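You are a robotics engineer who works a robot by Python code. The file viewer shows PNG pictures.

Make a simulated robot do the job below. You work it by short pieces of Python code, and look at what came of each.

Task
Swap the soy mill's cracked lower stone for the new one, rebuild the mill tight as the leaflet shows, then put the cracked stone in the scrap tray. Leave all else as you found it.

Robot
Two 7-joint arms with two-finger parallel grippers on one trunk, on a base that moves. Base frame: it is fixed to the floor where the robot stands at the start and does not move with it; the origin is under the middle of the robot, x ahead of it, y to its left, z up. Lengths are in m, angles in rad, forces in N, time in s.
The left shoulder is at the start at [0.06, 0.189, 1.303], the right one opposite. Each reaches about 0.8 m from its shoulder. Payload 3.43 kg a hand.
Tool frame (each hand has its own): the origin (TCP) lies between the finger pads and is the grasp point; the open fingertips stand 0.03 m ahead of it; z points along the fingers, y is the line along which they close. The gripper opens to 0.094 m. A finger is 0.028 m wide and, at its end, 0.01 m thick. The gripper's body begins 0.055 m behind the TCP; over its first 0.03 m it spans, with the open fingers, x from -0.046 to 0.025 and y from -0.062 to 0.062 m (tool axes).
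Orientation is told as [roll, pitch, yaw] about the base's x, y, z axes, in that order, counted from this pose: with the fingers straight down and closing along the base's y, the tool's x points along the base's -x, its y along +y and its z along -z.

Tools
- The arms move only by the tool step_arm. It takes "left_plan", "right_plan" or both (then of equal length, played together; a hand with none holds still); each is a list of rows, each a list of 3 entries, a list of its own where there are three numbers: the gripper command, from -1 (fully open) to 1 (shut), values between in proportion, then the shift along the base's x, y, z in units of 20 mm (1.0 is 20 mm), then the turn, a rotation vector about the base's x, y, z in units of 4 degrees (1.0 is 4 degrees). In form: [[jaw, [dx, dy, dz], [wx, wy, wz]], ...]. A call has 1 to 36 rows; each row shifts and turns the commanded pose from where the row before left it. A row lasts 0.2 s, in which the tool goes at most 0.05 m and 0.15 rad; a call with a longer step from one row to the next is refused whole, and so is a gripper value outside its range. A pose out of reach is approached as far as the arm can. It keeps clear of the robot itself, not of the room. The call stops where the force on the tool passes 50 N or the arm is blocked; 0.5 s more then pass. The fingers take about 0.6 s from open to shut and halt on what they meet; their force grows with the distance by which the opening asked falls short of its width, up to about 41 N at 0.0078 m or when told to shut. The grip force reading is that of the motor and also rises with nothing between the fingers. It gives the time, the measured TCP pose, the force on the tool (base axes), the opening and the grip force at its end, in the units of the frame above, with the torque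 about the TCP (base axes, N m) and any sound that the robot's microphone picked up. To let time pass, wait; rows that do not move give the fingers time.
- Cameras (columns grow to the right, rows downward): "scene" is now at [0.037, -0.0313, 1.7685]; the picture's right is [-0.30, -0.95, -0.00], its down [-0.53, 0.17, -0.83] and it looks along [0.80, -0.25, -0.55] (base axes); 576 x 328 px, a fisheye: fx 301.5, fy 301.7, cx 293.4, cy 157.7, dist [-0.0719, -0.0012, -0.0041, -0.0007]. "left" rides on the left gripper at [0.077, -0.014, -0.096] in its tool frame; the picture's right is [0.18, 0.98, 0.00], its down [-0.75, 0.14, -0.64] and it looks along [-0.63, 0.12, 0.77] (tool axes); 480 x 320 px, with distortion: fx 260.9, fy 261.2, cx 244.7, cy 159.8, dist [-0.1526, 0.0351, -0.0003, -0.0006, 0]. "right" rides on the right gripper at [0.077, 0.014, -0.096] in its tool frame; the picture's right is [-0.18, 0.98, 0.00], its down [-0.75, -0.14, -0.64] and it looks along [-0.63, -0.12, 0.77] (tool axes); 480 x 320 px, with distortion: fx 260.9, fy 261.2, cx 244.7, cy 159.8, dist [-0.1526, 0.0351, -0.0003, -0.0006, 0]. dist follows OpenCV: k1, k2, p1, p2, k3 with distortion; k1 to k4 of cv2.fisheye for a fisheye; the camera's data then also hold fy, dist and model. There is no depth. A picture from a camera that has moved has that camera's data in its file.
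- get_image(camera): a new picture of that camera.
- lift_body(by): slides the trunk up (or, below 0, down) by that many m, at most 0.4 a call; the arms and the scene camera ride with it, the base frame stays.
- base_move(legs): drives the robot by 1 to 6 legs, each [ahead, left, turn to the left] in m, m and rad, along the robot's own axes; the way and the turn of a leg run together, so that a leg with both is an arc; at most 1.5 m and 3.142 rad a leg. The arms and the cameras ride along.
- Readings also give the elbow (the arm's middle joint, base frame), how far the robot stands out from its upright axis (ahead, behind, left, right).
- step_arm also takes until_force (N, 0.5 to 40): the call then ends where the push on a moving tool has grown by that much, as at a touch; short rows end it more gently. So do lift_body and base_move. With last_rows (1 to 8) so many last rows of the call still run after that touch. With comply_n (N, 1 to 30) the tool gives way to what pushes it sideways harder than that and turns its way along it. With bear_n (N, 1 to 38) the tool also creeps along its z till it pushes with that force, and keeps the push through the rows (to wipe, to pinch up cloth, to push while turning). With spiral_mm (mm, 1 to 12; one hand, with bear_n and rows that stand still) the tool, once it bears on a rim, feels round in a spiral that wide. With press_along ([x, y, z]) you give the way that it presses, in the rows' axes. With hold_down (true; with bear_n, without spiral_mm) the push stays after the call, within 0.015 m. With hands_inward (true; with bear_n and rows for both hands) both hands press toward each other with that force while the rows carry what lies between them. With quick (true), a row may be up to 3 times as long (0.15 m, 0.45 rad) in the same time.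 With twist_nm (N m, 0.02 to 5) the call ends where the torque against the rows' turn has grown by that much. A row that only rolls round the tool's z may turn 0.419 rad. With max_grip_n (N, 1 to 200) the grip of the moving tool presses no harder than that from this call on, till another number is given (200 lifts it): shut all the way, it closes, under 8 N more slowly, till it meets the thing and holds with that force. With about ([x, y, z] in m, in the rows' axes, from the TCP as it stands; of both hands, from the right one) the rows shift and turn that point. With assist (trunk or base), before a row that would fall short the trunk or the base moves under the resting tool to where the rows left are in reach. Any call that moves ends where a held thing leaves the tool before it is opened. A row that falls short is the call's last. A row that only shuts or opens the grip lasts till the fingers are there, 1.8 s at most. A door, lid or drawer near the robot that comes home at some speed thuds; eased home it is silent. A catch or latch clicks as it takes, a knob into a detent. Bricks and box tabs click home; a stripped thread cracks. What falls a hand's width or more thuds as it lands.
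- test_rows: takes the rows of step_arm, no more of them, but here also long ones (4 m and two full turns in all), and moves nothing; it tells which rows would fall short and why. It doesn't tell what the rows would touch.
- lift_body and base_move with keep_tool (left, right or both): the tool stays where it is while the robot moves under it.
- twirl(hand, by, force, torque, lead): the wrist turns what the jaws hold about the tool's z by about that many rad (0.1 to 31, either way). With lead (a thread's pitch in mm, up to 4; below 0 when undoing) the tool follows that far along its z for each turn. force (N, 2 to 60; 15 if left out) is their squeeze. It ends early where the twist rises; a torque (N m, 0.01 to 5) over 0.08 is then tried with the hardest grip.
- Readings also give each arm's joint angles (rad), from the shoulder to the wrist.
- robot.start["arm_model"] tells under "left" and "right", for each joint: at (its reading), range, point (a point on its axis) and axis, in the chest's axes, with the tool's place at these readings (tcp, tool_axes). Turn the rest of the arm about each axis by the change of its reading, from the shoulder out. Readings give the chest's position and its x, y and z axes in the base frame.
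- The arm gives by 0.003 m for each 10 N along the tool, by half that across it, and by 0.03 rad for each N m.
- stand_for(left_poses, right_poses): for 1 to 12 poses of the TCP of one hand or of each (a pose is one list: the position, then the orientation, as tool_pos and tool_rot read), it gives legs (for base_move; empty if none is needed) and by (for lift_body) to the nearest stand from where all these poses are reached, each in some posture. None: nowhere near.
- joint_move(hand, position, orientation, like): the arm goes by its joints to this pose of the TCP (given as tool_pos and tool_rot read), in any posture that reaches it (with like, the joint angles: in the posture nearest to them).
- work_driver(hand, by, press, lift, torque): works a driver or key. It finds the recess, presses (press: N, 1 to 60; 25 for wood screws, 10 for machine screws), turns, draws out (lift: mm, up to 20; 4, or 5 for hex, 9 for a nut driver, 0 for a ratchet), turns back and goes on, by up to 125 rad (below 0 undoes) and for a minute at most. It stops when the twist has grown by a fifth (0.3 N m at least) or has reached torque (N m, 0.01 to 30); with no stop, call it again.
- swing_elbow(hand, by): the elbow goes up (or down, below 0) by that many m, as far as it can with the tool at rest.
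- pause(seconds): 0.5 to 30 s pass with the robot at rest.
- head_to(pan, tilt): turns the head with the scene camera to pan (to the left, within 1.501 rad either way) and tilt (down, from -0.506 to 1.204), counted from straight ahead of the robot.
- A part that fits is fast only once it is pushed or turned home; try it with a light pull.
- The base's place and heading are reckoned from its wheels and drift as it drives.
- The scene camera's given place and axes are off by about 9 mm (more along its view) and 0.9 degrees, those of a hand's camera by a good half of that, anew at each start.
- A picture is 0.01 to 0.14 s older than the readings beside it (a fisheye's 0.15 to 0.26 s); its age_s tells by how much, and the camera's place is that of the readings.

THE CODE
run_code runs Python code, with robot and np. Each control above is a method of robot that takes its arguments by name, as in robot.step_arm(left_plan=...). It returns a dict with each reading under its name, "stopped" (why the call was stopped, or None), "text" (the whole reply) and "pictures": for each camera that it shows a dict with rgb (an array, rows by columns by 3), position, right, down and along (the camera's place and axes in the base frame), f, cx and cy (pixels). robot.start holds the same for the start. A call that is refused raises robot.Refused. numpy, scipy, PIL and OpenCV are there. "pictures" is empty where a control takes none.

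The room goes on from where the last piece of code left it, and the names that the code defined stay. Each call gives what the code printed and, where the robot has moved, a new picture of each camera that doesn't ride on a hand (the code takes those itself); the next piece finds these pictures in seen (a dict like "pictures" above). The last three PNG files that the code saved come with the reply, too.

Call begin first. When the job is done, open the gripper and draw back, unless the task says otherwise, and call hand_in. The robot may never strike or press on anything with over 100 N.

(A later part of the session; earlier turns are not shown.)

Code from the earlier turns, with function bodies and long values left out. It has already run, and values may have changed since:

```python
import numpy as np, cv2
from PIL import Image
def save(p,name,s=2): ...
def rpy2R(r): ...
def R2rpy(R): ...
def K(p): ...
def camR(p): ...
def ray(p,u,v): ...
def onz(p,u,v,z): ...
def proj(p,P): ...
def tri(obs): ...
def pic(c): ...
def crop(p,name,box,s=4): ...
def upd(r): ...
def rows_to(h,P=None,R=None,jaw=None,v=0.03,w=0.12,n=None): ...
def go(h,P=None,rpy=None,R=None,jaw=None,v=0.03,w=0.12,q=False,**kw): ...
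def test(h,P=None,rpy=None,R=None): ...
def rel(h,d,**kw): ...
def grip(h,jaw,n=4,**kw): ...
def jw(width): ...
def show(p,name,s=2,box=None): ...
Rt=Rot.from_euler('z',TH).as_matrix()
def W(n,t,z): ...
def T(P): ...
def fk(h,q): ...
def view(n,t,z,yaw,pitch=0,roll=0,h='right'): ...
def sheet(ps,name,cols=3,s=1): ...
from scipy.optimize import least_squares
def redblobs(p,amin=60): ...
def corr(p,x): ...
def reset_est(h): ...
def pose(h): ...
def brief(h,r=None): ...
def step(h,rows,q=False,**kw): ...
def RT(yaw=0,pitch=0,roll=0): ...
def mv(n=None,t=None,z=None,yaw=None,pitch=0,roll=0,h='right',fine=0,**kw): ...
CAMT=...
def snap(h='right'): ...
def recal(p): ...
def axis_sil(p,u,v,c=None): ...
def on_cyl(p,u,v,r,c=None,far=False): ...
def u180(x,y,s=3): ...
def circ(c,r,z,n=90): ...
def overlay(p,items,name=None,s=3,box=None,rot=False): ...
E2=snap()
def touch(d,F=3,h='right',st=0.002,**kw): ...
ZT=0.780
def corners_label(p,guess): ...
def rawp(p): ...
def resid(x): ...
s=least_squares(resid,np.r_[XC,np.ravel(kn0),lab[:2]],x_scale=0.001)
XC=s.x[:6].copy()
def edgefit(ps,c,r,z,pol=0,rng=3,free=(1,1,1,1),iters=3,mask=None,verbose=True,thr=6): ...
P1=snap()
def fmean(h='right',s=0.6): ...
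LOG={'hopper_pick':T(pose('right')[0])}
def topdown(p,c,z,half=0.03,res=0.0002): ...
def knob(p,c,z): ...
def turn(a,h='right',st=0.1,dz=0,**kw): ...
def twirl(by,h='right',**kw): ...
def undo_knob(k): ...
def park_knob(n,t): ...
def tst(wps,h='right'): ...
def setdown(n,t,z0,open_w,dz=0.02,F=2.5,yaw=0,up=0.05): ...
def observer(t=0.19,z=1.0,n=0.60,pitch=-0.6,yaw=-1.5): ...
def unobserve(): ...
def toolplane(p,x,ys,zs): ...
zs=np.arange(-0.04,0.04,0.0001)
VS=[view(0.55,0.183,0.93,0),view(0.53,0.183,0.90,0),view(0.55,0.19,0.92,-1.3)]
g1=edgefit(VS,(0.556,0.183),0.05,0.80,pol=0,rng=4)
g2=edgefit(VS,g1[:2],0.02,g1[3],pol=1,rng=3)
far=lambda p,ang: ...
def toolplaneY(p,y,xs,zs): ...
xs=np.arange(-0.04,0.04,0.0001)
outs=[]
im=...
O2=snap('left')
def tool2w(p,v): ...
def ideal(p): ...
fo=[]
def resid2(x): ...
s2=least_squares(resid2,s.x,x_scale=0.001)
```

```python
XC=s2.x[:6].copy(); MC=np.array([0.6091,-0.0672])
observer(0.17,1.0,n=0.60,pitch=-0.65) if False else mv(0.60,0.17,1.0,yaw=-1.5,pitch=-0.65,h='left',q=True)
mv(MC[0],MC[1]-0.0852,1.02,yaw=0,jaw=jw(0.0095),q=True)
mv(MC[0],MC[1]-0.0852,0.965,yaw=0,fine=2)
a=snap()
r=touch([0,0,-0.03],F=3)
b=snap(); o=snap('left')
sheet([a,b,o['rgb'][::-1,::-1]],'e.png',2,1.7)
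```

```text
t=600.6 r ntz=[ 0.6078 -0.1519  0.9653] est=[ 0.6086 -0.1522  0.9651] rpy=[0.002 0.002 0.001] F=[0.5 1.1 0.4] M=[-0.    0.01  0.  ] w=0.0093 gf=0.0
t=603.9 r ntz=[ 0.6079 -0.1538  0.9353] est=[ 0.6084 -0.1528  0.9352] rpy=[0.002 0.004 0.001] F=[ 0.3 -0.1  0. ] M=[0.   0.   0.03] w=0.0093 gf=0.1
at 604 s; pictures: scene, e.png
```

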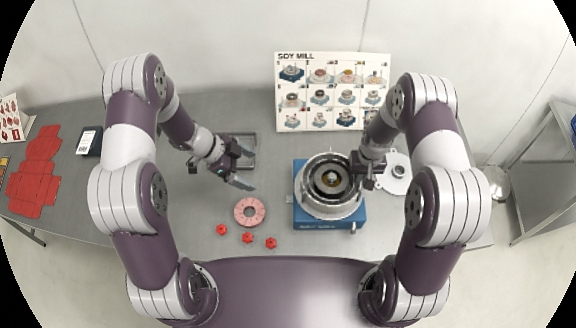

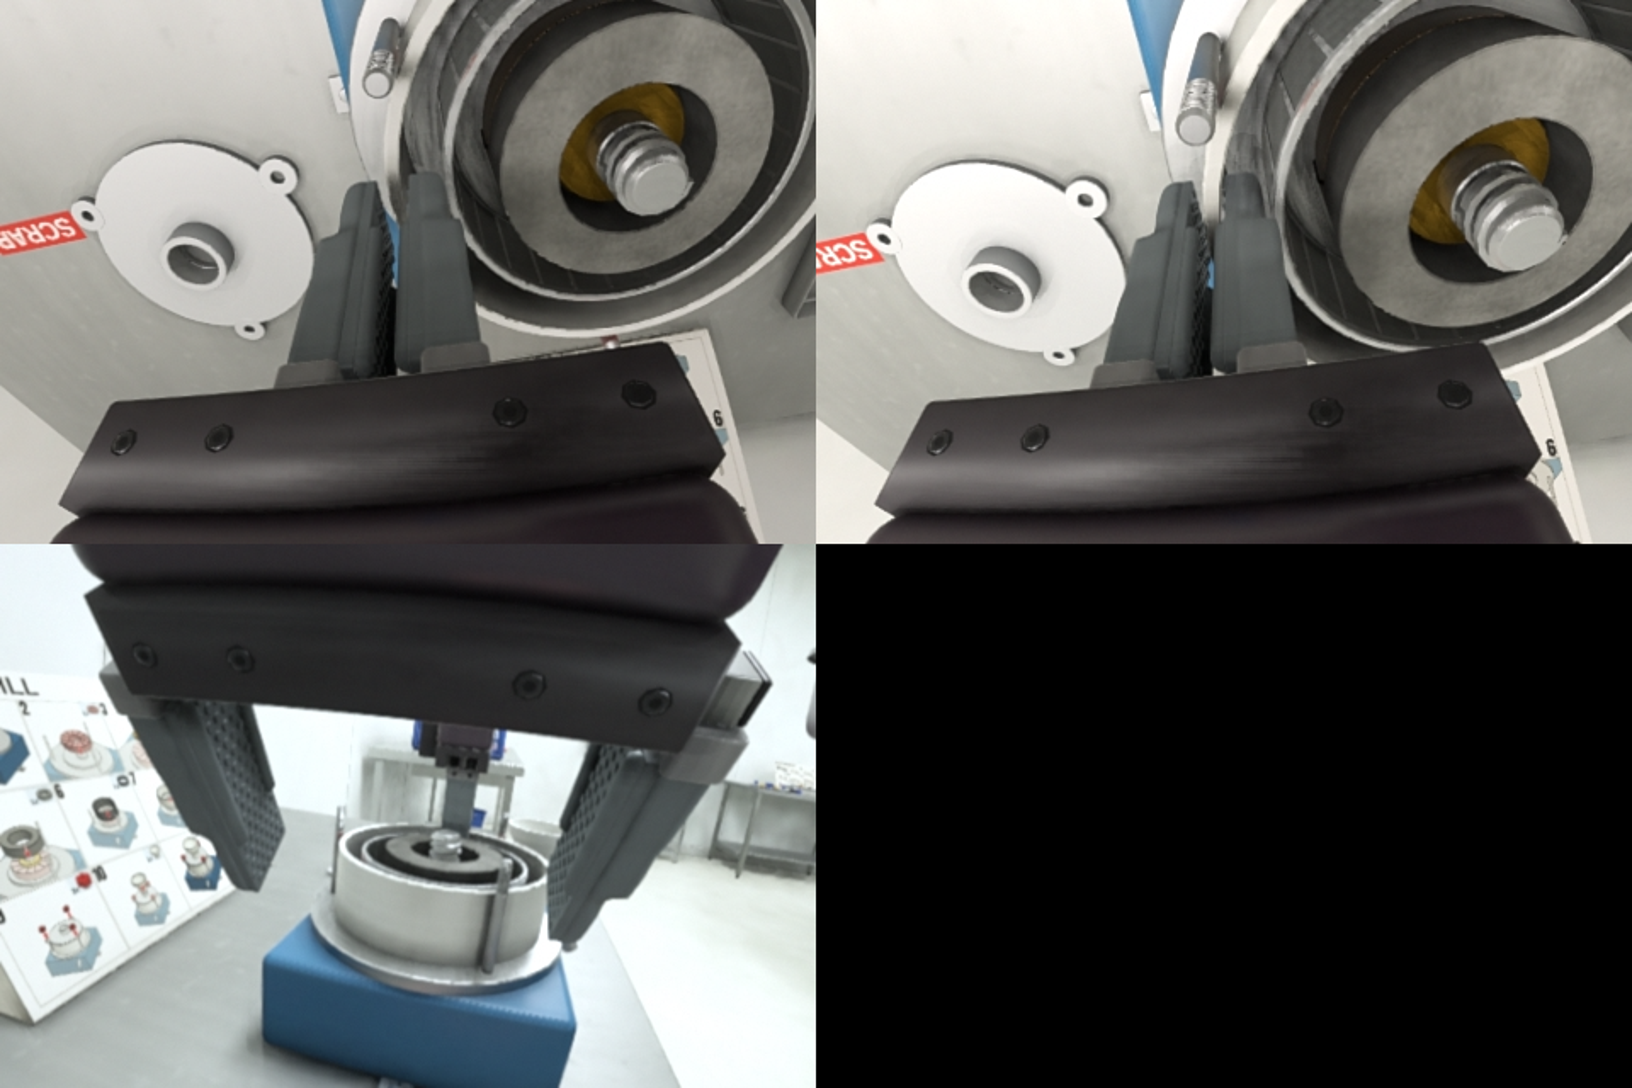

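```python
r=touch([0,0,-0.003],F=3,st=0.0015); assert not r['stopped']
grip('right',1,n=4); print(fmean())
LOG['hou_pick']=T(pose('right')[0])
HG0=snap()
r=touch([0,0,0.02],F=10); print(fmean())
HG1=snap(); o=snap('left')
sheet([HG0,HG1,o['rgb'][::-1,::-1]],'e.png',2,1.7)
```

```text
t=604.7 r ntz=[ 0.6093 -0.1539  0.9326] est=[ 0.6087 -0.1532  0.9323] rpy=[0.002 0.004 0.001] F=[-0.  -0.2  0.8] M=[0.02 0.02 0.02] w=0.0093 gf=0.1
t=605.9 r ntz=[ 0.6093 -0.154   0.9326] est=[ 0.6089 -0.1535  0.9324] rpy=[0.    0.004 0.001] F=[ 0.3  0.4 -0.1] M=[ 0.17 -0.07  0.05] w=0.0055 gf=41.1
(array([-0.2 ,  0.57,  0.8 ]), array([ 0.146, -0.023,  0.12 ]))
t=609.3 r ntz=[ 0.6089 -0.155   0.9516] est=[ 0.6089 -0.154   0.9521] rpy=[0.005 0.005 0.002] F=[ 0.7  0.6 -1.7] M=[-0.12 -0.04 -0.02] w=0.0055 gf=41.2
(array([ 0.19,  0.07, -1.4 ]), array([-0.12 , -0.021, -0.04 ]))
at 610 s; pictures: scene, e.png
```

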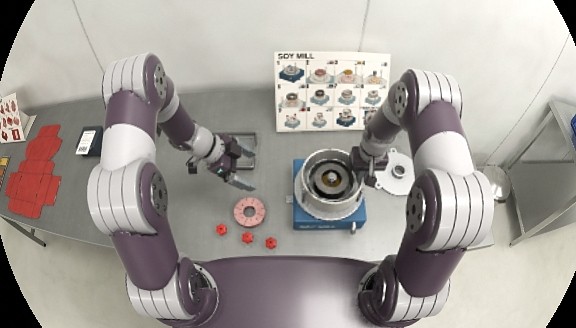

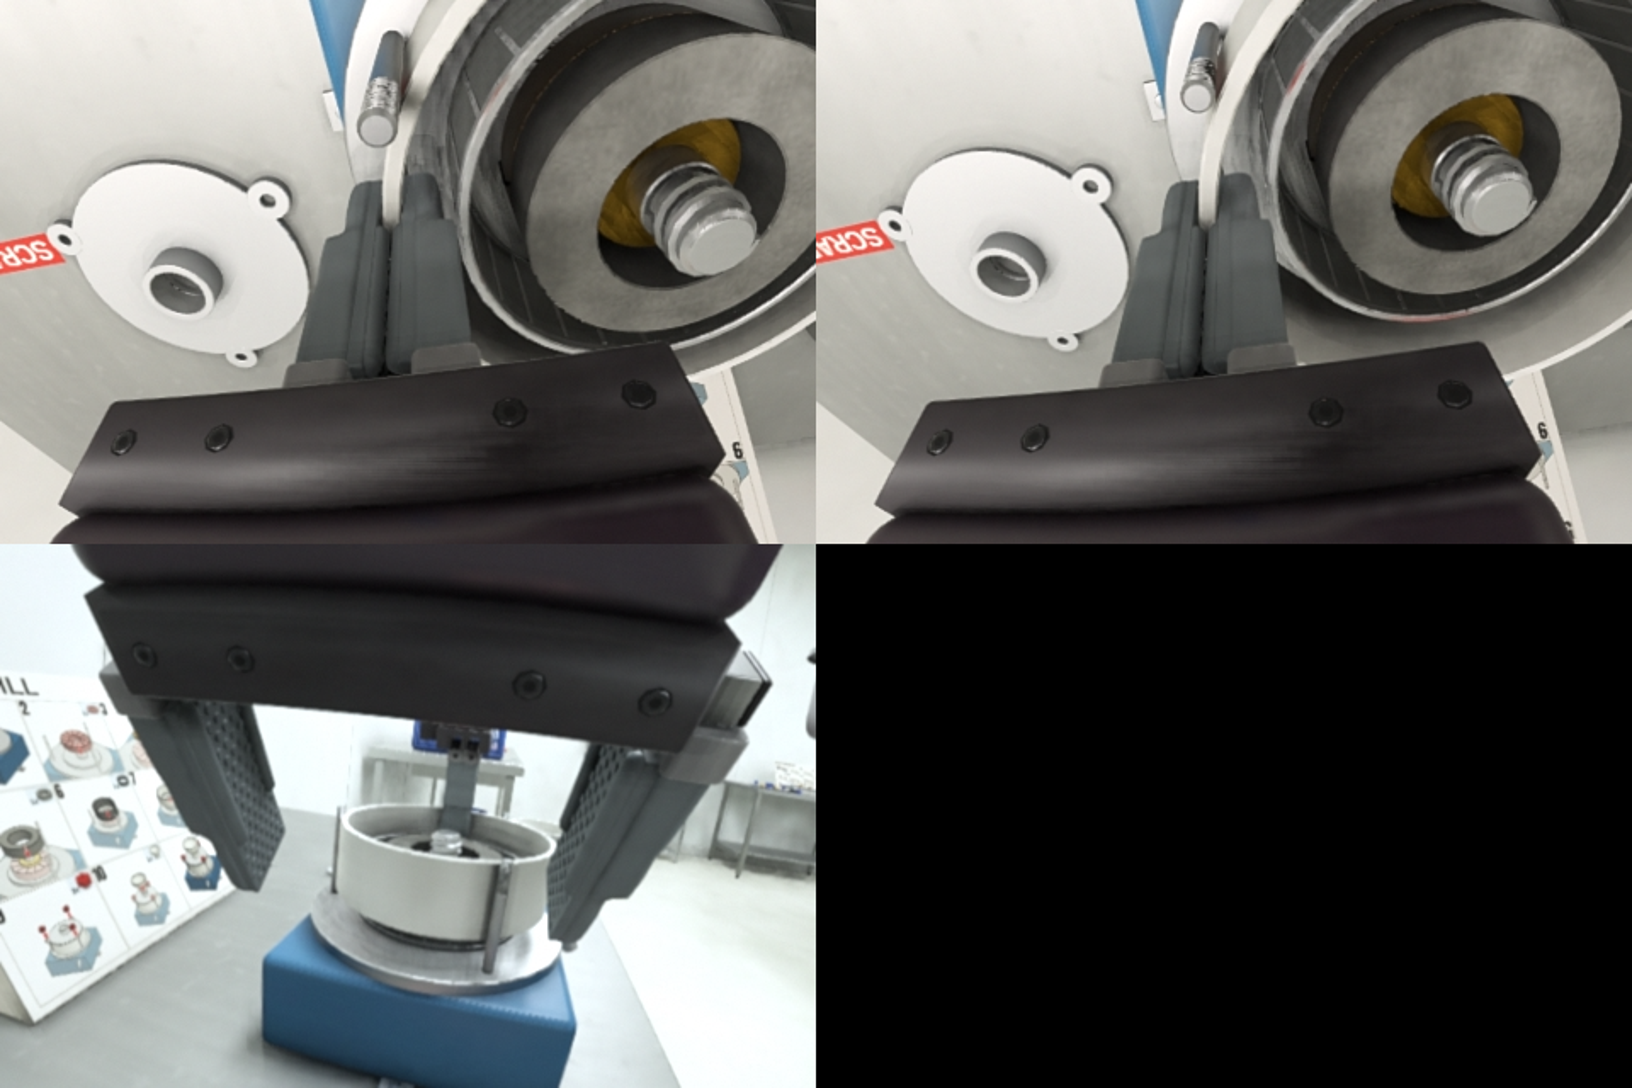

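```python
r=touch([0,0,0.09],F=6,st=0.003); assert not r['stopped']
o=snap('left')
mv(0.50,-0.42,1.045,q=True,v=0.02)
r=mv(0.495,-0.42,0.865,yaw=0,q=True,v=0.02,fine=1); assert not r['short']
r=touch([0,0,-0.035],F=3); assert r['stopped']
LOG['hou_place']=T(pose('right')[0])
a=snap()
grip('right',jw(0.016),n=4,q=True)
mv(z=0.92,q=True,v=0.015)
b=snap()
sheet([a,b,o['rgb'][::-1,::-1]],'e.png',2,1.7)
```

```text
t=616.2 r ntz=[ 0.6104 -0.1551  1.0438] est=[ 0.6098 -0.1547  1.0431] rpy=[0.005 0.004 0.002] F=[ 0.6  1.3 -0.7] M=[-0.1  -0.01  0.  ] w=0.0055 gf=41.1
t=627.0 r ntz=[ 0.4957 -0.42    0.8431] est=[ 0.4957 -0.42    0.8431] rpy=[-0.     0.002 -0.006] F=[-0.5 -0.2 -1.7] M=[-0.13 -0.   -0.04] w=0.0055 gf=41.3 STOP:stopped in row 15 (right hand): the force on the tool changed by as much as was asked; the commanded pose now lies on the row's line, as far along as the tool got
   | stopped in row 15 (right hand): the force on the tool changed by as much as was asked; the commanded pose now lies on the row's line, as far along as the tool got
at 630 s; pictures: scene, e.png
```

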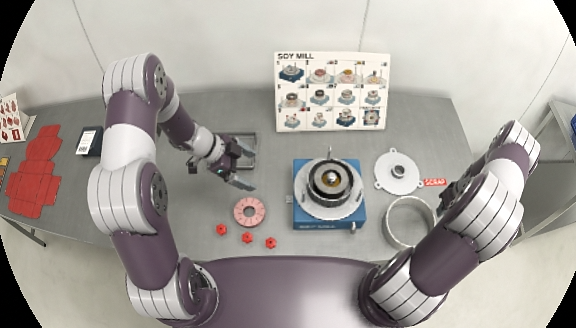

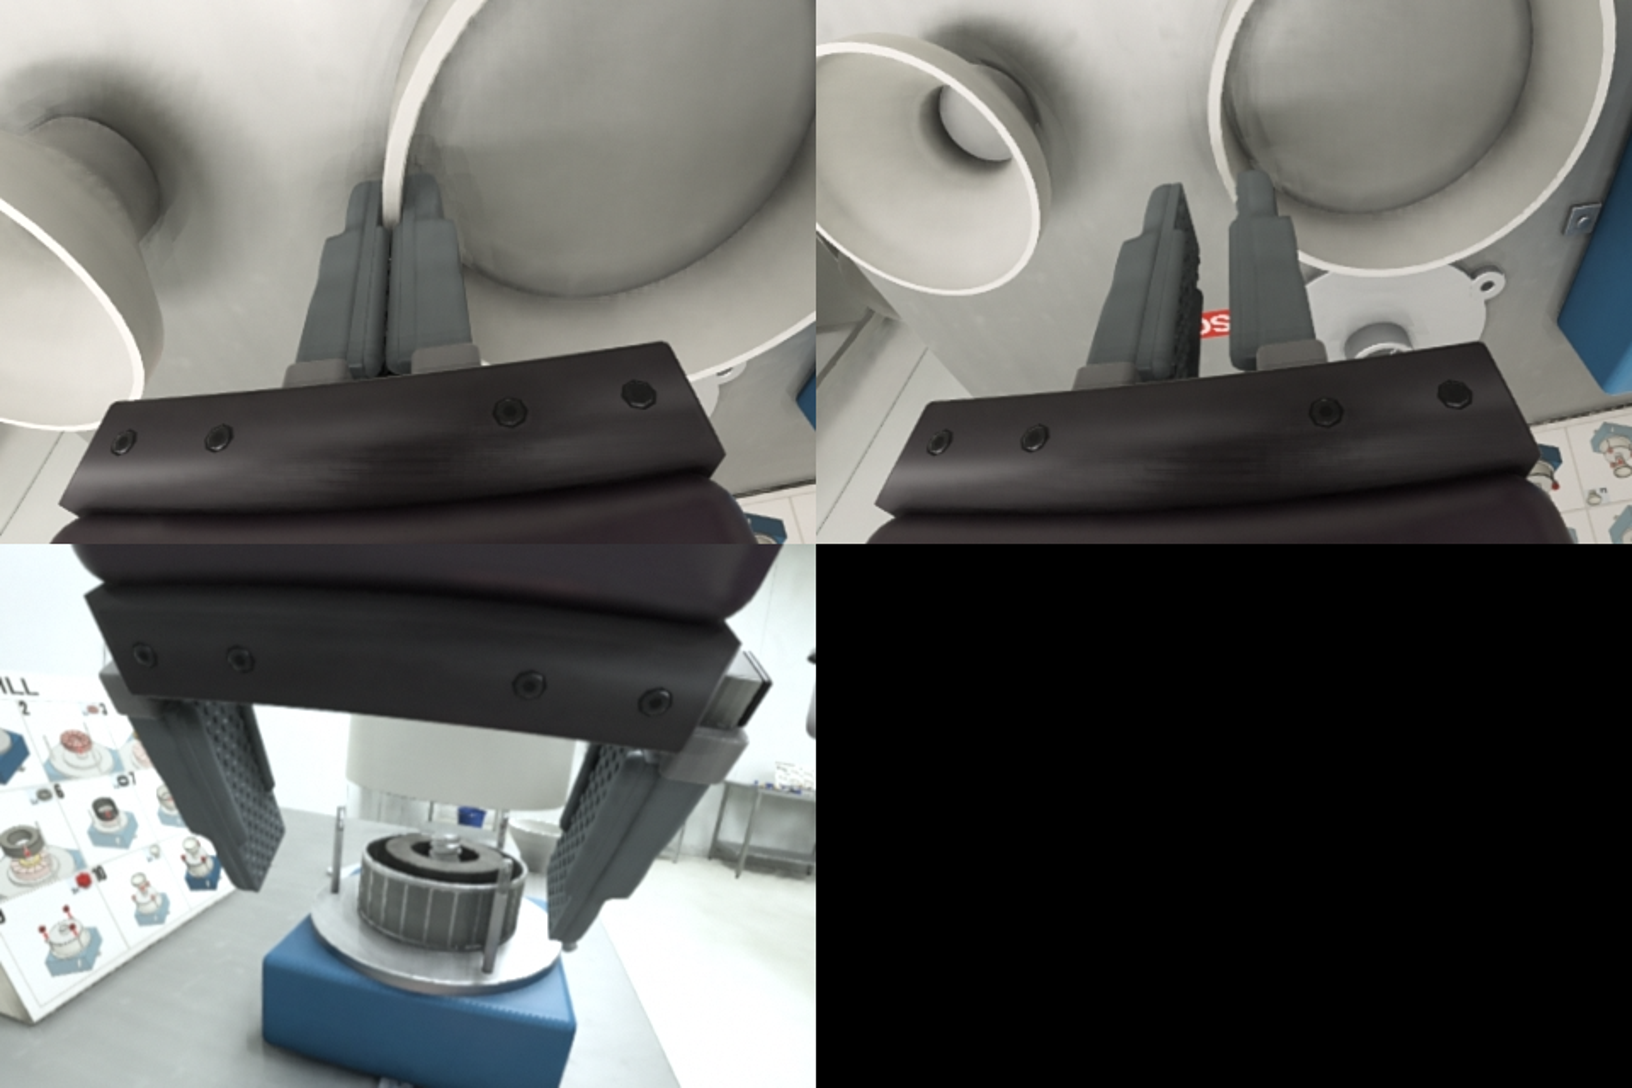

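```python
mv(0.60,0.21,1.0,yaw=-1.5,pitch=-0.65,h='left',q=True)
mv(z=1.03,q=True,jaw=jw(0.0082))
mv(MC[0],MC[1]+0.0666,1.02,yaw=0,q=True)
mv(MC[0],MC[1]+0.0666,0.962,yaw=0,fine=2)
a=snap()
r=touch([0,0,-0.031],F=3)
b=snap()
if not r['stopped']:
    grip('right',1,n=4); print(fmean())
    LOG['sieve_pick']=T(pose('right')[0])
    SG0=snap()
    r=touch([0,0,0.02],F=8); print(fmean())
c=snap(); o=snap('left')
sheet([a,b,c,o['rgb'][::-1,::-1]],'e.png',2,1.7)
```

```text
t=638.9 r ntz=[6.096e-01 8.000e-04 9.616e-01] est=[ 6.093e-01 -1.000e-04  9.619e-01] rpy=[-0.003 -0.002 -0.001] F=[ 0.5 -0.6  0.1] M=[ 0.03 -0.01 -0.02] w=0.0088 gf=0.0
t=642.4 r ntz=[0.6096 0.0013 0.9327] est=[6.094e-01 4.000e-04 9.315e-01] rpy=[-0.003  0.    -0.001] F=[0.3 0.2 0.4] M=[ 0.01 -0.02 -0.01] w=0.0088 gf=0.1
t=643.6 r ntz=[6.096e-01 9.000e-04 9.328e-01] est=[6.095e-01 6.000e-04 9.320e-01] rpy=[-0.003  0.    -0.001] F=[ 0.6 -1.1 -0.9] M=[ 0.03 -0.01 -0.04] w=0.0043 gf=40.8
(array([-0.84, -0.62, -0.5 ]), array([ 0.017, -0.079,  0.   ]))
t=646.7 r ntz=[6.089e-01 6.000e-04 9.512e-01] est=[6.092e-01 6.000e-04 9.517e-01] rpy=[-0.001  0.    -0.001] F=[ 0.3 -0.6 -1.2] M=[ 0.11 -0.01 -0.04] w=0.0043 gf=41.1
(array([ 0.42, -0.59, -1.2 ]), array([0.092, 0.011, 0.01 ]))
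at 647 s; pictures: scene, e.png
```

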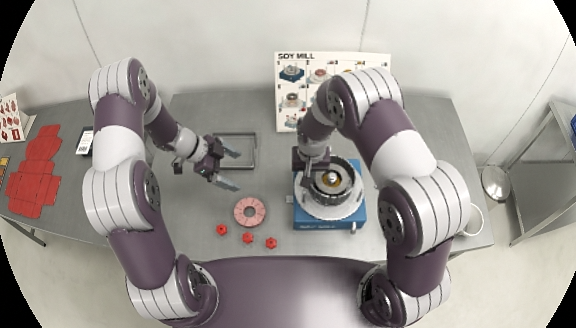

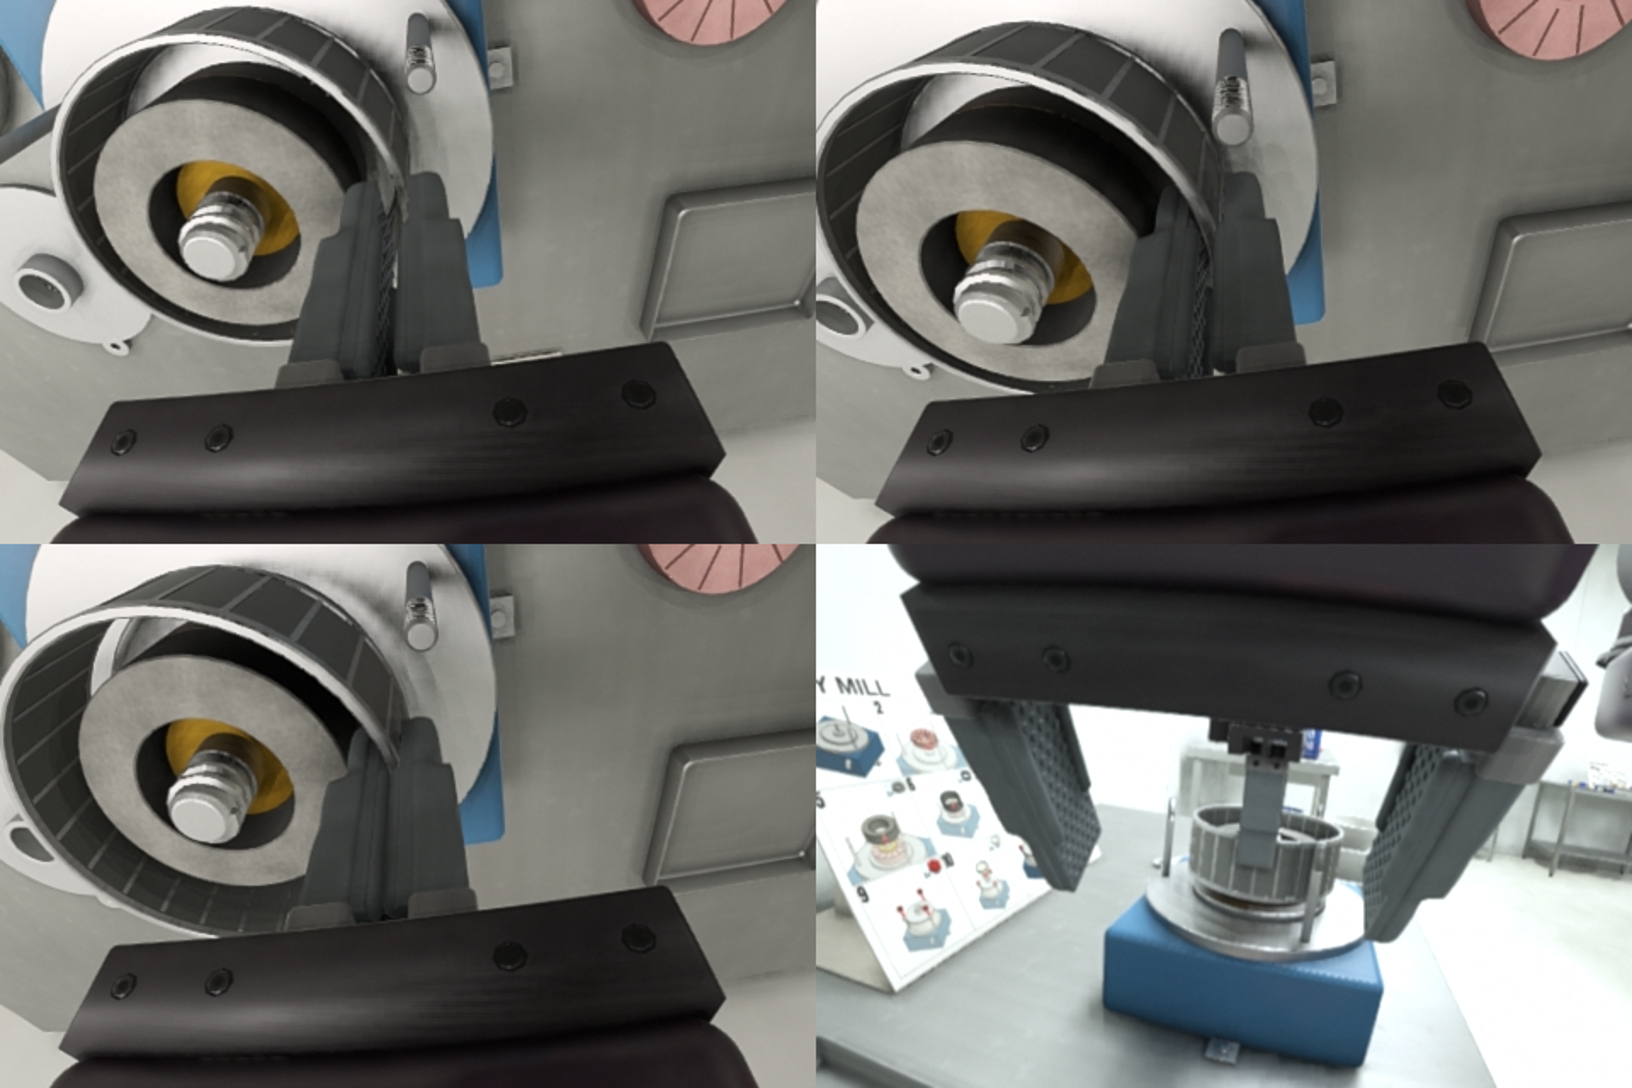

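```python
r=touch([0,0,0.09],F=6,st=0.004); assert not r['stopped']
mv(0.62,-0.30,1.04,q=True,v=0.02)
mv(0.635,-0.463,0.98,q=True,v=0.02)
r=mv(0.635,-0.463,0.865,yaw=0,q=True,v=0.02,fine=1); assert not r['short']
r=touch([0,0,-0.035],F=3); assert r['stopped']
LOG['sieve_place']=T(pose('right')[0])
a=snap()
grip('right',jw(0.016),n=4,q=True)
mv(z=0.92,q=True,v=0.015)
b=snap()
mv(0.60,-0.35,1.03,q=True,jaw=-1)
c=view(0.57,-0.067,1.02,0)
d=view(0.60,-0.17,0.99,1.5,-0.55)
sheet([a,b,c,d['rgb'][::-1,::-1]],'e.png',2,1.7)
VU=[c,d]
```

```text
t=652.3 r ntz=[6.0880e-01 5.0000e-04 1.0411e+00] est=[6.0900e-01 6.0000e-04 1.0413e+00] rpy=[-0.001  0.    -0.001] F=[-0.1  0.1 -1.4] M=[0.03 0.   0.01] w=0.0043 gf=41.2
t=665.0 r ntz=[ 0.6359 -0.4615  0.8426] est=[ 0.6359 -0.4615  0.8426] rpy=[-0.001  0.003  0.001] F=[ 0.2 -0.  -0.4] M=[ 0.11  0.02 -0.01] w=0.0043 gf=40.9 STOP:stopped in row 15 (right hand): the force on the tool changed by as much as was asked; the commanded pose now lies on the row's line, as far along as the tool got
   | stopped in row 15 (right hand): the force on the tool changed by as much as was asked; the commanded pose now lies on the row's line, as far along as the tool got
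at 676 s; pictures: scene, e.png
```

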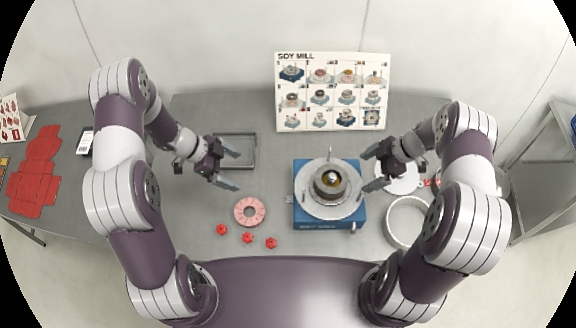

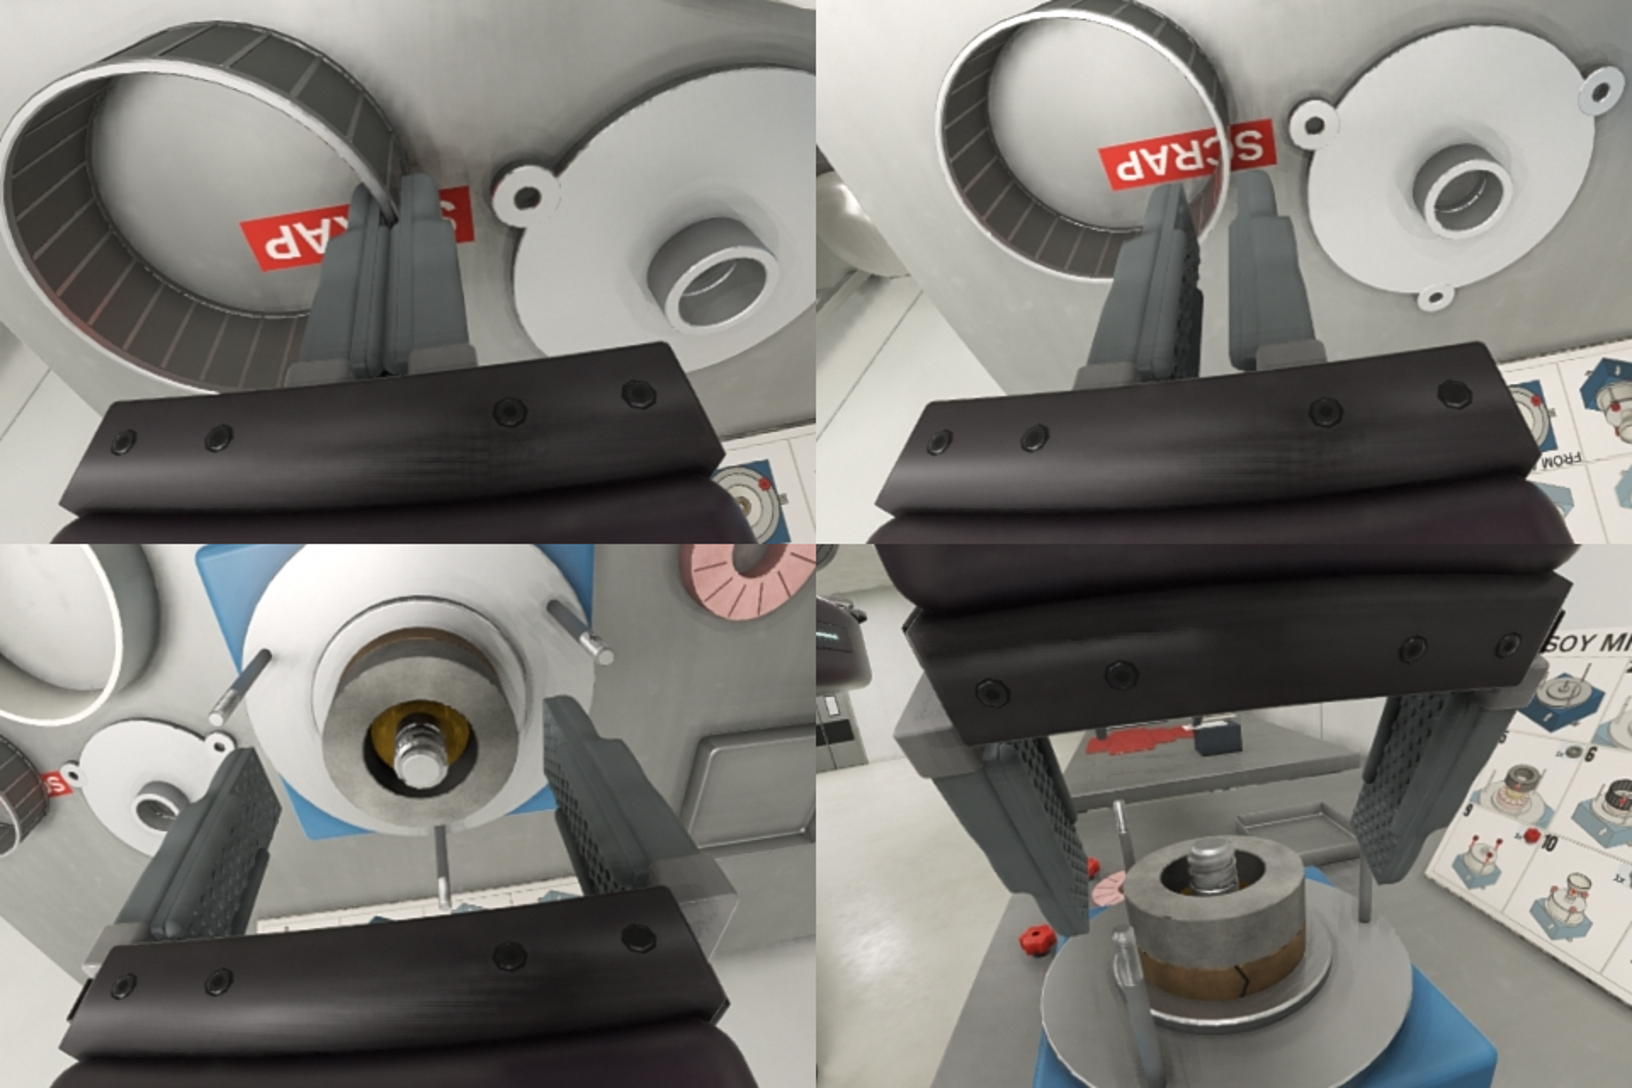

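```python
d=VU[1]
def sideview(p,c,rs,zs_):
    o=T(p['position']); v=np.array(c)-o[:2]; v/=np.linalg.norm(v); w=np.array([v[1],-v[0]])
    Rr_,Z=np.meshgrid(rs,zs_); P=np.stack([c[0]+Rr_*w[0],c[1]+Rr_*w[1],Z],-1).reshape(-1,3)@Rt.T
    uv=proj(p,P).reshape(len(zs_),len(rs),2).astype(np.float32)
    return cv2.remap(p['rgb'],uv[...,0],uv[...,1],cv2.INTER_CUBIC)
im=sideview(d,MC,np.arange(-0.07,0.07,0.0001),np.arange(0.96,0.83,-0.0001)).copy()
for k in range(0,1400,100):
    im[min(k,len(im)-1),::4]=(0,255,0); im[::4,k]=(0,255,0)
Image.fromarray(im).save('e.png')
for n,xy in dict(top=(1225,920),joint=(1225,966),bot=(1225,999)).items():
    u=480-(xy[0]-816+.5)/1.7-.5; v=320-(xy[1]-544+.5)/1.7-.5; print(n,on_cyl(d,u,v,0.05))
h1=edgefit([VU[0]],MC,0.064,0.875,pol=0,rng=3,free=(0,0,1,0),mask=lambda p,a:np.cos(a)<0)
```

```text
top [ 0.6042 -0.117   0.9235]
joint [ 0.6019 -0.1167  0.8984]
bot [ 0.6002 -0.1164  0.8784]
fit c,r,z [ 0.6091 -0.0672  0.063   0.875 ] n 56 med 0.26
at 676 s; pictures: e.png
```

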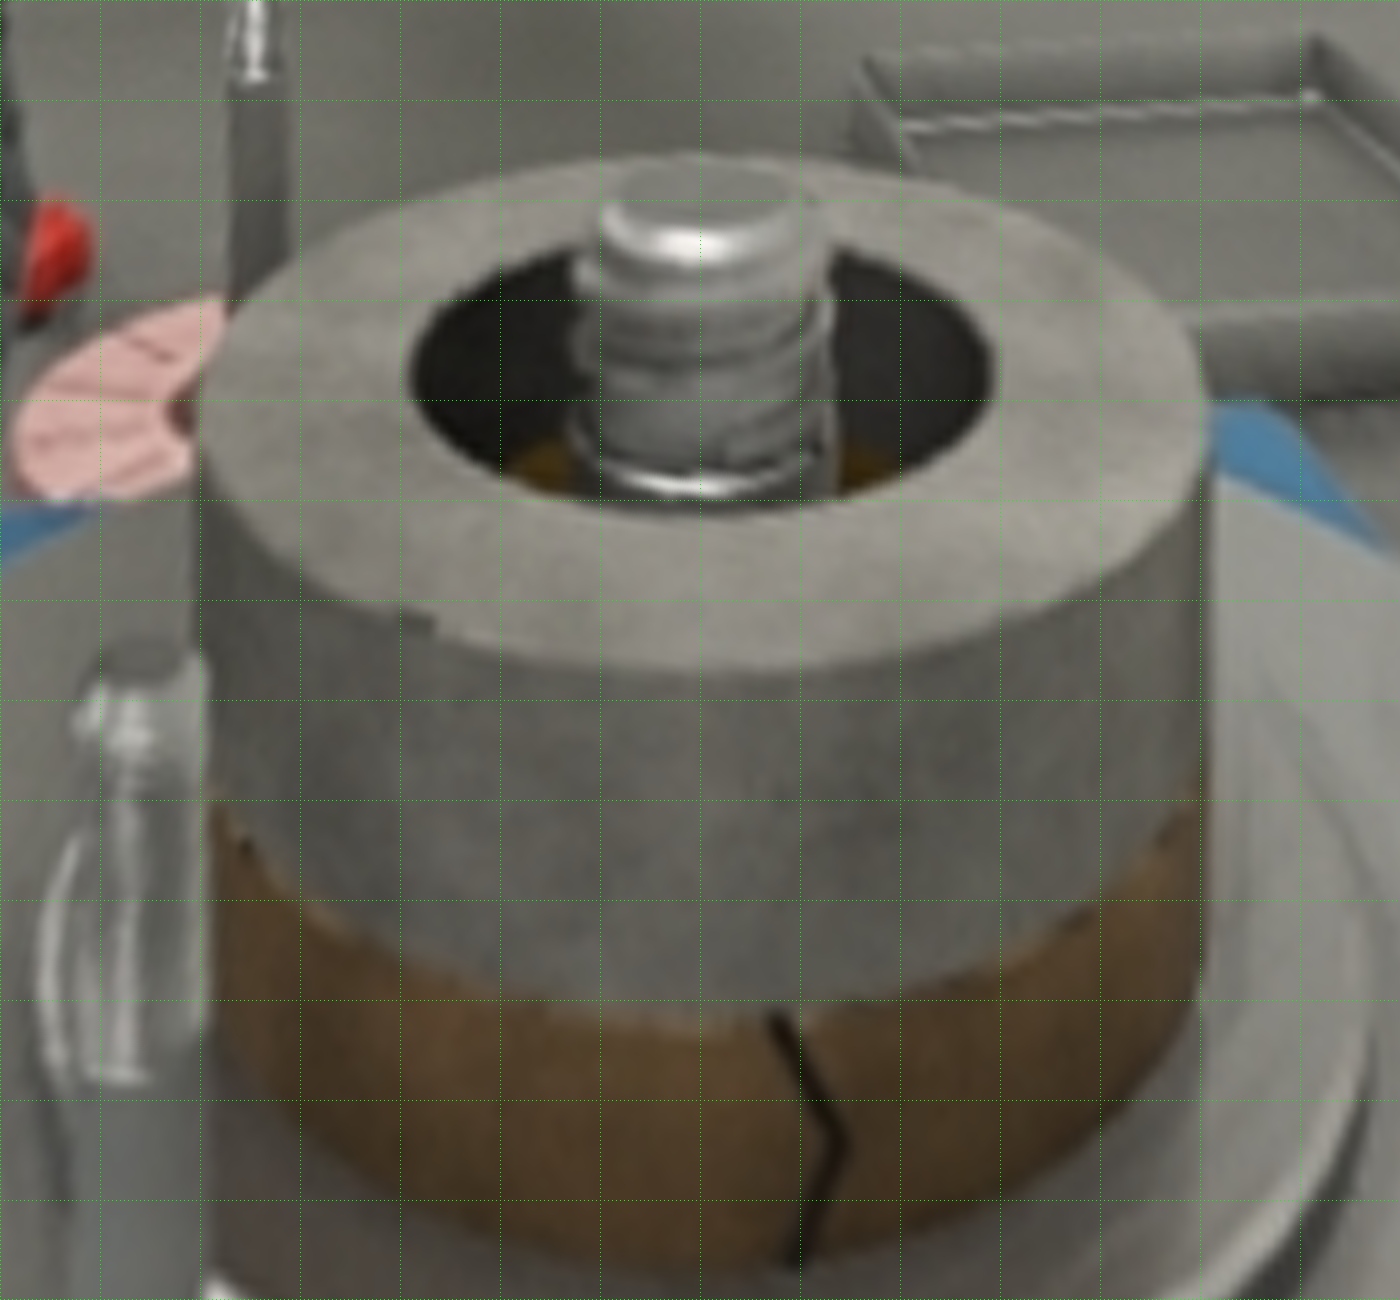

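```python
mv(0.60,-0.20,1.03,yaw=1.2,pitch=-0.2,q=True)
mv(0.60,0.17,0.99,yaw=-1.5,pitch=-0.65,h='left',q=True)
mv(MC[0],MC[1]-0.038,1.02,yaw=0,jaw=jw(0.0275),q=True)
mv(MC[0],MC[1]-0.038,0.98,yaw=0,fine=2)
a=snap()
r=touch([0,0,-0.037],F=2.5,st=0.0015)
b=snap(); o=snap('left')
save(b,'e.png',3); show(o,'e2.png',4,box=(140,60,340,240))
```

```text
t=683.3 r ntz=[ 0.6095 -0.1064  0.9803] est=[ 0.6092 -0.1056  0.9801] rpy=[-0.003 -0.001 -0.   ] F=[-0.6 -0.3  0.6] M=[-0.02 -0.02  0.01] w=0.0273 gf=0.1
t=689.1 r ntz=[ 0.6097 -0.1058  0.9435] est=[ 0.6097 -0.1058  0.9435] rpy=[-0.003 -0.003  0.   ] F=[ 0.4 -0.4 -0.5] M=[-0.01  0.04  0.07] w=0.0273 gf=0.1 STOP:stopped in row 25 (right hand): the force on the tool changed by as much as was asked; the commanded pose now lies on the row's line, as far along as the tool got
   | stopped in row 25 (right hand): the force on the tool changed by as much as was asked; the commanded pose now lies on the row's line, as far along as the tool got
at 689 s; pictures: scene, e.png, e2.png
```

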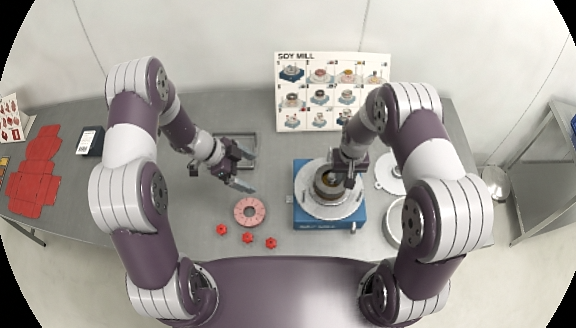

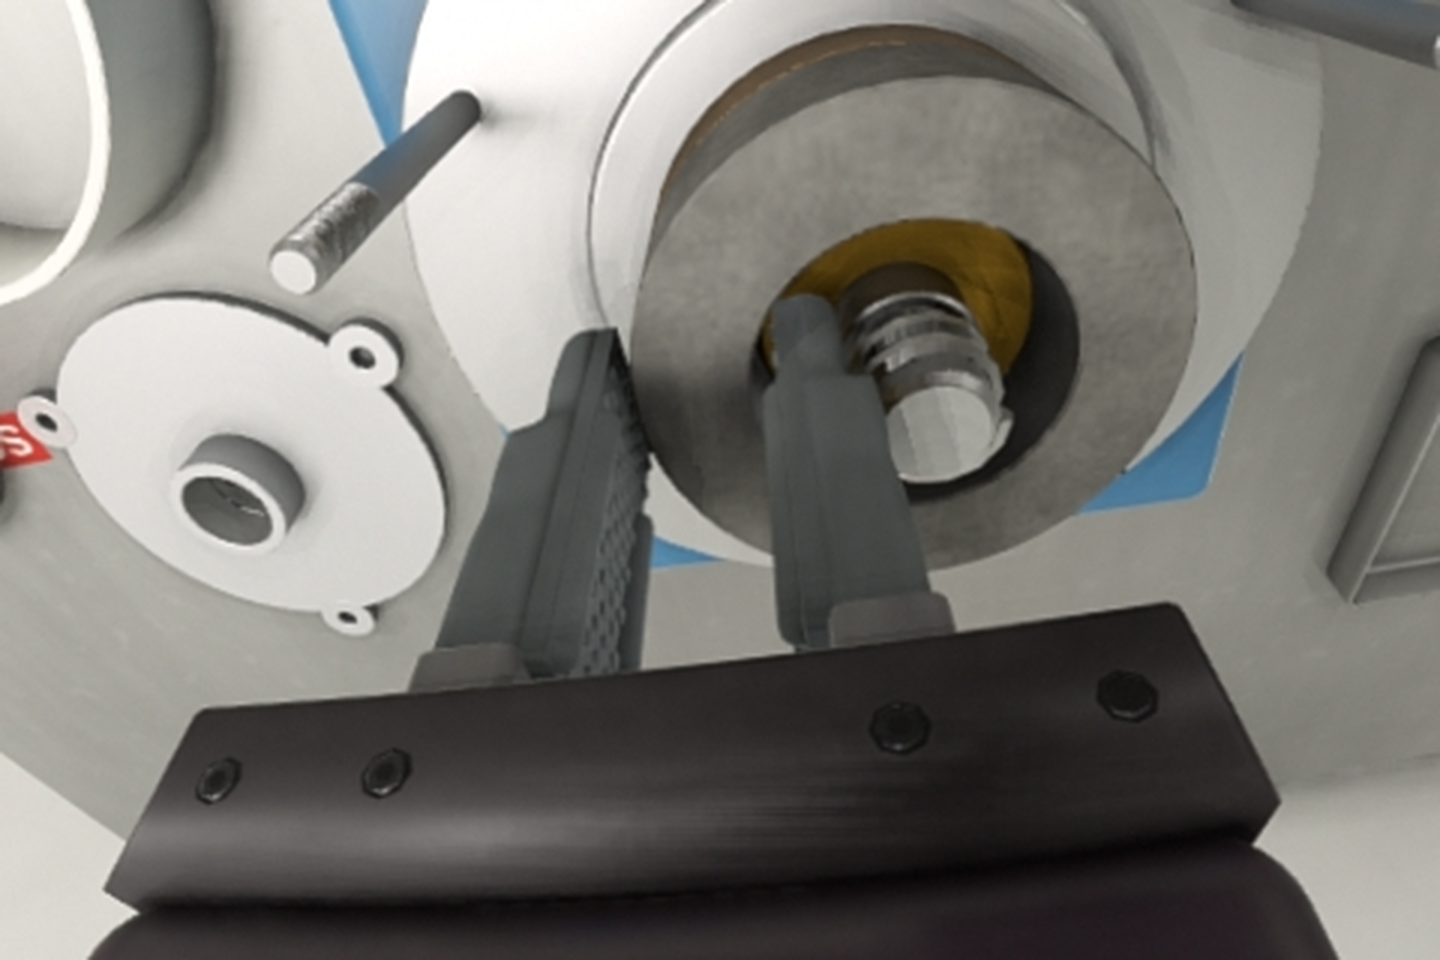

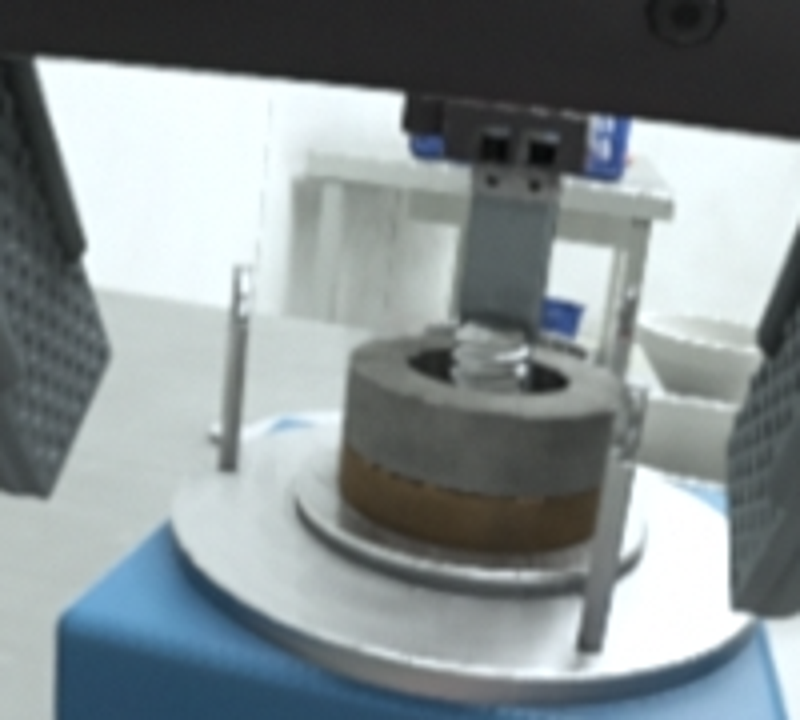

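```python
grip('right',1,n=4); print(fmean())
LOG['up_pick']=T(pose('right')[0])
UG0=snap()
r=touch([0,0,0.012],F=12); print(fmean())
UG1=snap(); o=snap('left')
sheet([UG0,UG1],'e.png',2,1.7); show(o,'e2.png',4,box=(140,60,340,240))
```

```text
t=690.2 r ntz=[ 0.6098 -0.1057  0.9436] est=[ 0.6097 -0.1058  0.9435] rpy=[-0.002 -0.001  0.002] F=[-0.9  1.3 -0.9] M=[ 0.11 -0.05  0.06] w=0.0231 gf=40.6
(array([-0.11,  0.92, -0.4 ]), array([-0.063, -0.001, -0.02 ]))
t=692.5 r ntz=[ 0.6088 -0.1056  0.9551] est=[ 0.6094 -0.1057  0.9554] rpy=[-0.004  0.    -0.001] F=[-0.1 -0.4 -3. ] M=[-0.13  0.02  0.  ] w=0.0231 gf=41.1
(array([-0.11,  0.6 , -2.6 ]), array([-0.108,  0.036,  0.01 ]))
at 693 s; pictures: scene, e.png, e2.png
```

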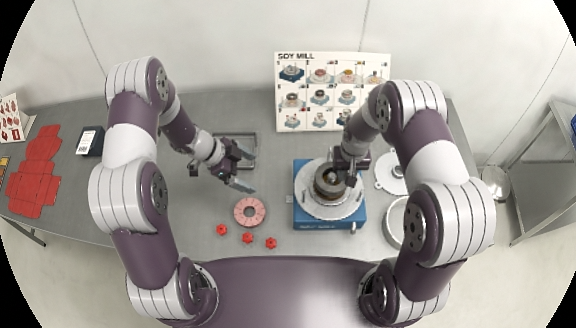

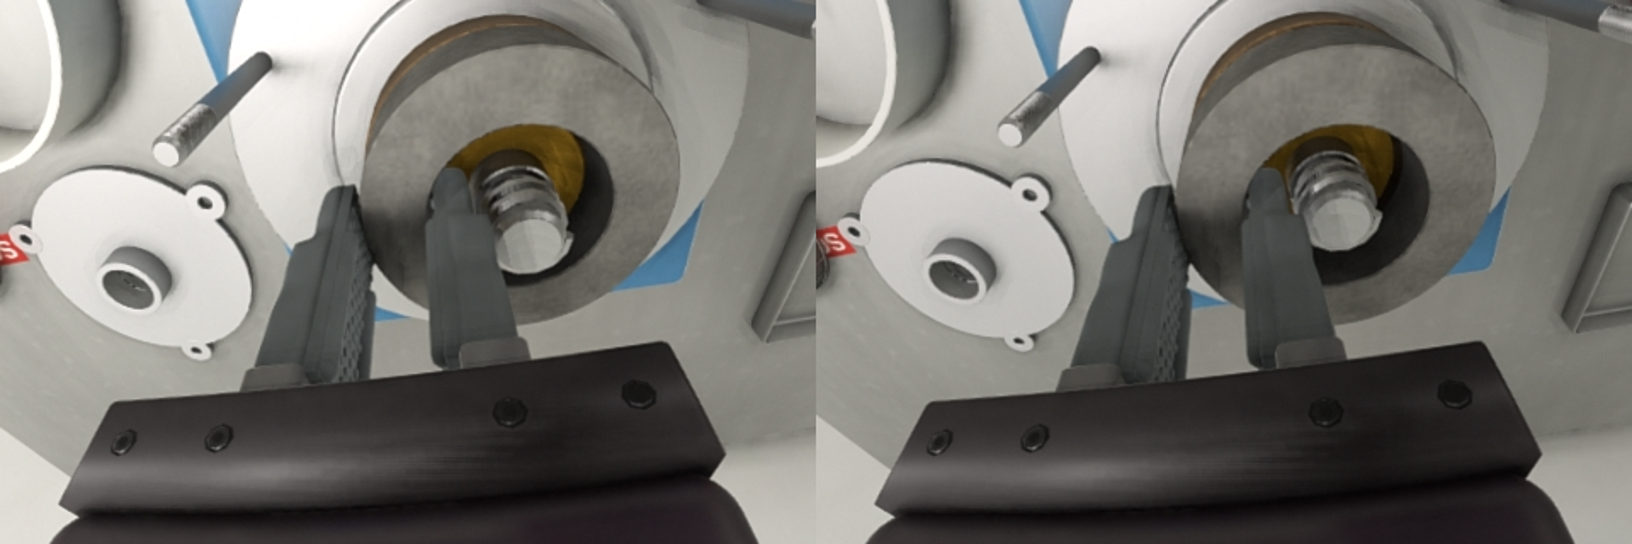

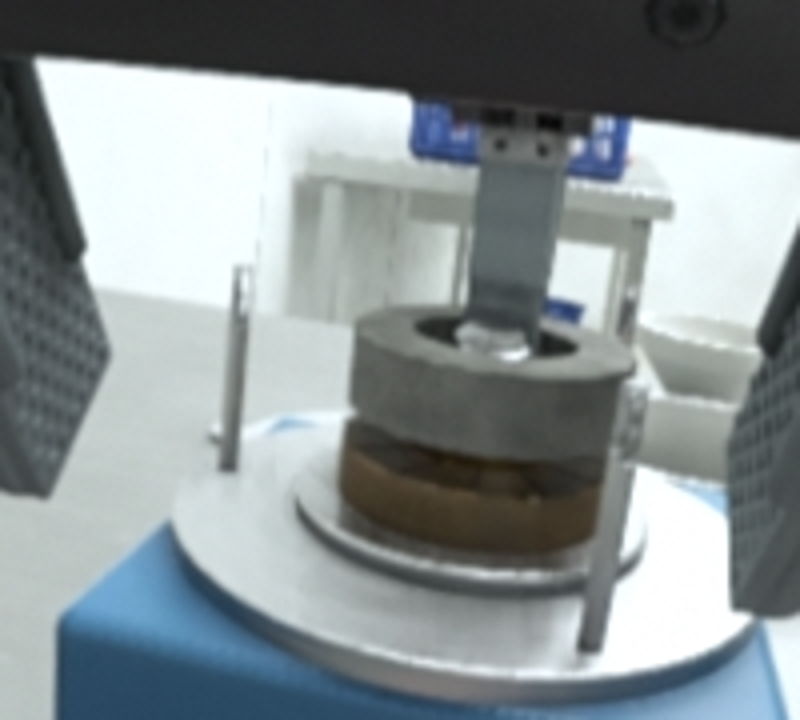

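```python
r=touch([0,0,0.07],F=6,st=0.004); assert not r['stopped']
mv(0.50,-0.369,1.025,q=True,v=0.015)
r=mv(0.4957,-0.369,0.90,yaw=0,q=True,v=0.015,fine=1); assert not r['short']
a=snap()
r=touch([0,0,-0.058],F=4,st=0.004); assert not r['stopped']
r=touch([0,0,-0.025],F=3,st=0.0015); assert r['stopped']
LOG['up_place']=T(pose('right')[0])
grip('right',jw(0.031),n=4,q=True)
mv(z=0.90,q=True,v=0.012)
b=snap()
mv(z=1.02,q=True,jaw=jw(0.05))
c=view(0.57,-0.067,1.0,0)
d=view(0.60,-0.17,0.98,1.5,-0.6)
sheet([a,b,c,d['rgb'][::-1,::-1]],'e.png',2,1.7)
VN=[c,d]
im=sideview(d,MC,np.arange(-0.06,0.06,0.0001),np.arange(0.96,0.86,-0.0001)).copy()
for k in range(0,1200,100):
    im[min(k,len(im)-1),::4]=(0,255,0); im[::4,k]=(0,255,0)
Image.fromarray(im).save('e2.png')
```

```text
t=697.1 r ntz=[ 0.6092 -0.106   1.0242] est=[ 0.6093 -0.1059  1.0247] rpy=[-0.003 -0.002 -0.   ] F=[ 0.1 -0.1 -3.2] M=[-0.15 -0.01  0.01] w=0.0231 gf=40.7
t=708.1 r ntz=[ 0.4952 -0.3682  0.8415] est=[ 0.4956 -0.3683  0.8416] rpy=[-0.001 -0.001 -0.001] F=[-0.5  0.5 -2.8] M=[-0.14 -0.01 -0.01] w=0.023 gf=41.0
t=711.3 r ntz=[ 0.4957 -0.3699  0.8257] est=[ 0.4957 -0.3699  0.8257] rpy=[-0.001 -0.002 -0.001] F=[-0.5 -0.2 -3.5] M=[-0.14 -0.02 -0.01] w=0.023 gf=40.5 STOP:stopped in row 14 (right hand): the force on the tool changed by as much as was asked; the commanded pose now lies on the row's line, as far along as the tool got
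   | stopped in row 14 (right hand): the force on the tool changed by as much as was asked; the commanded pose now lies on the row's line, as far along as the tool got
at 724 s; pictures: scene, e.png, e2.png
```

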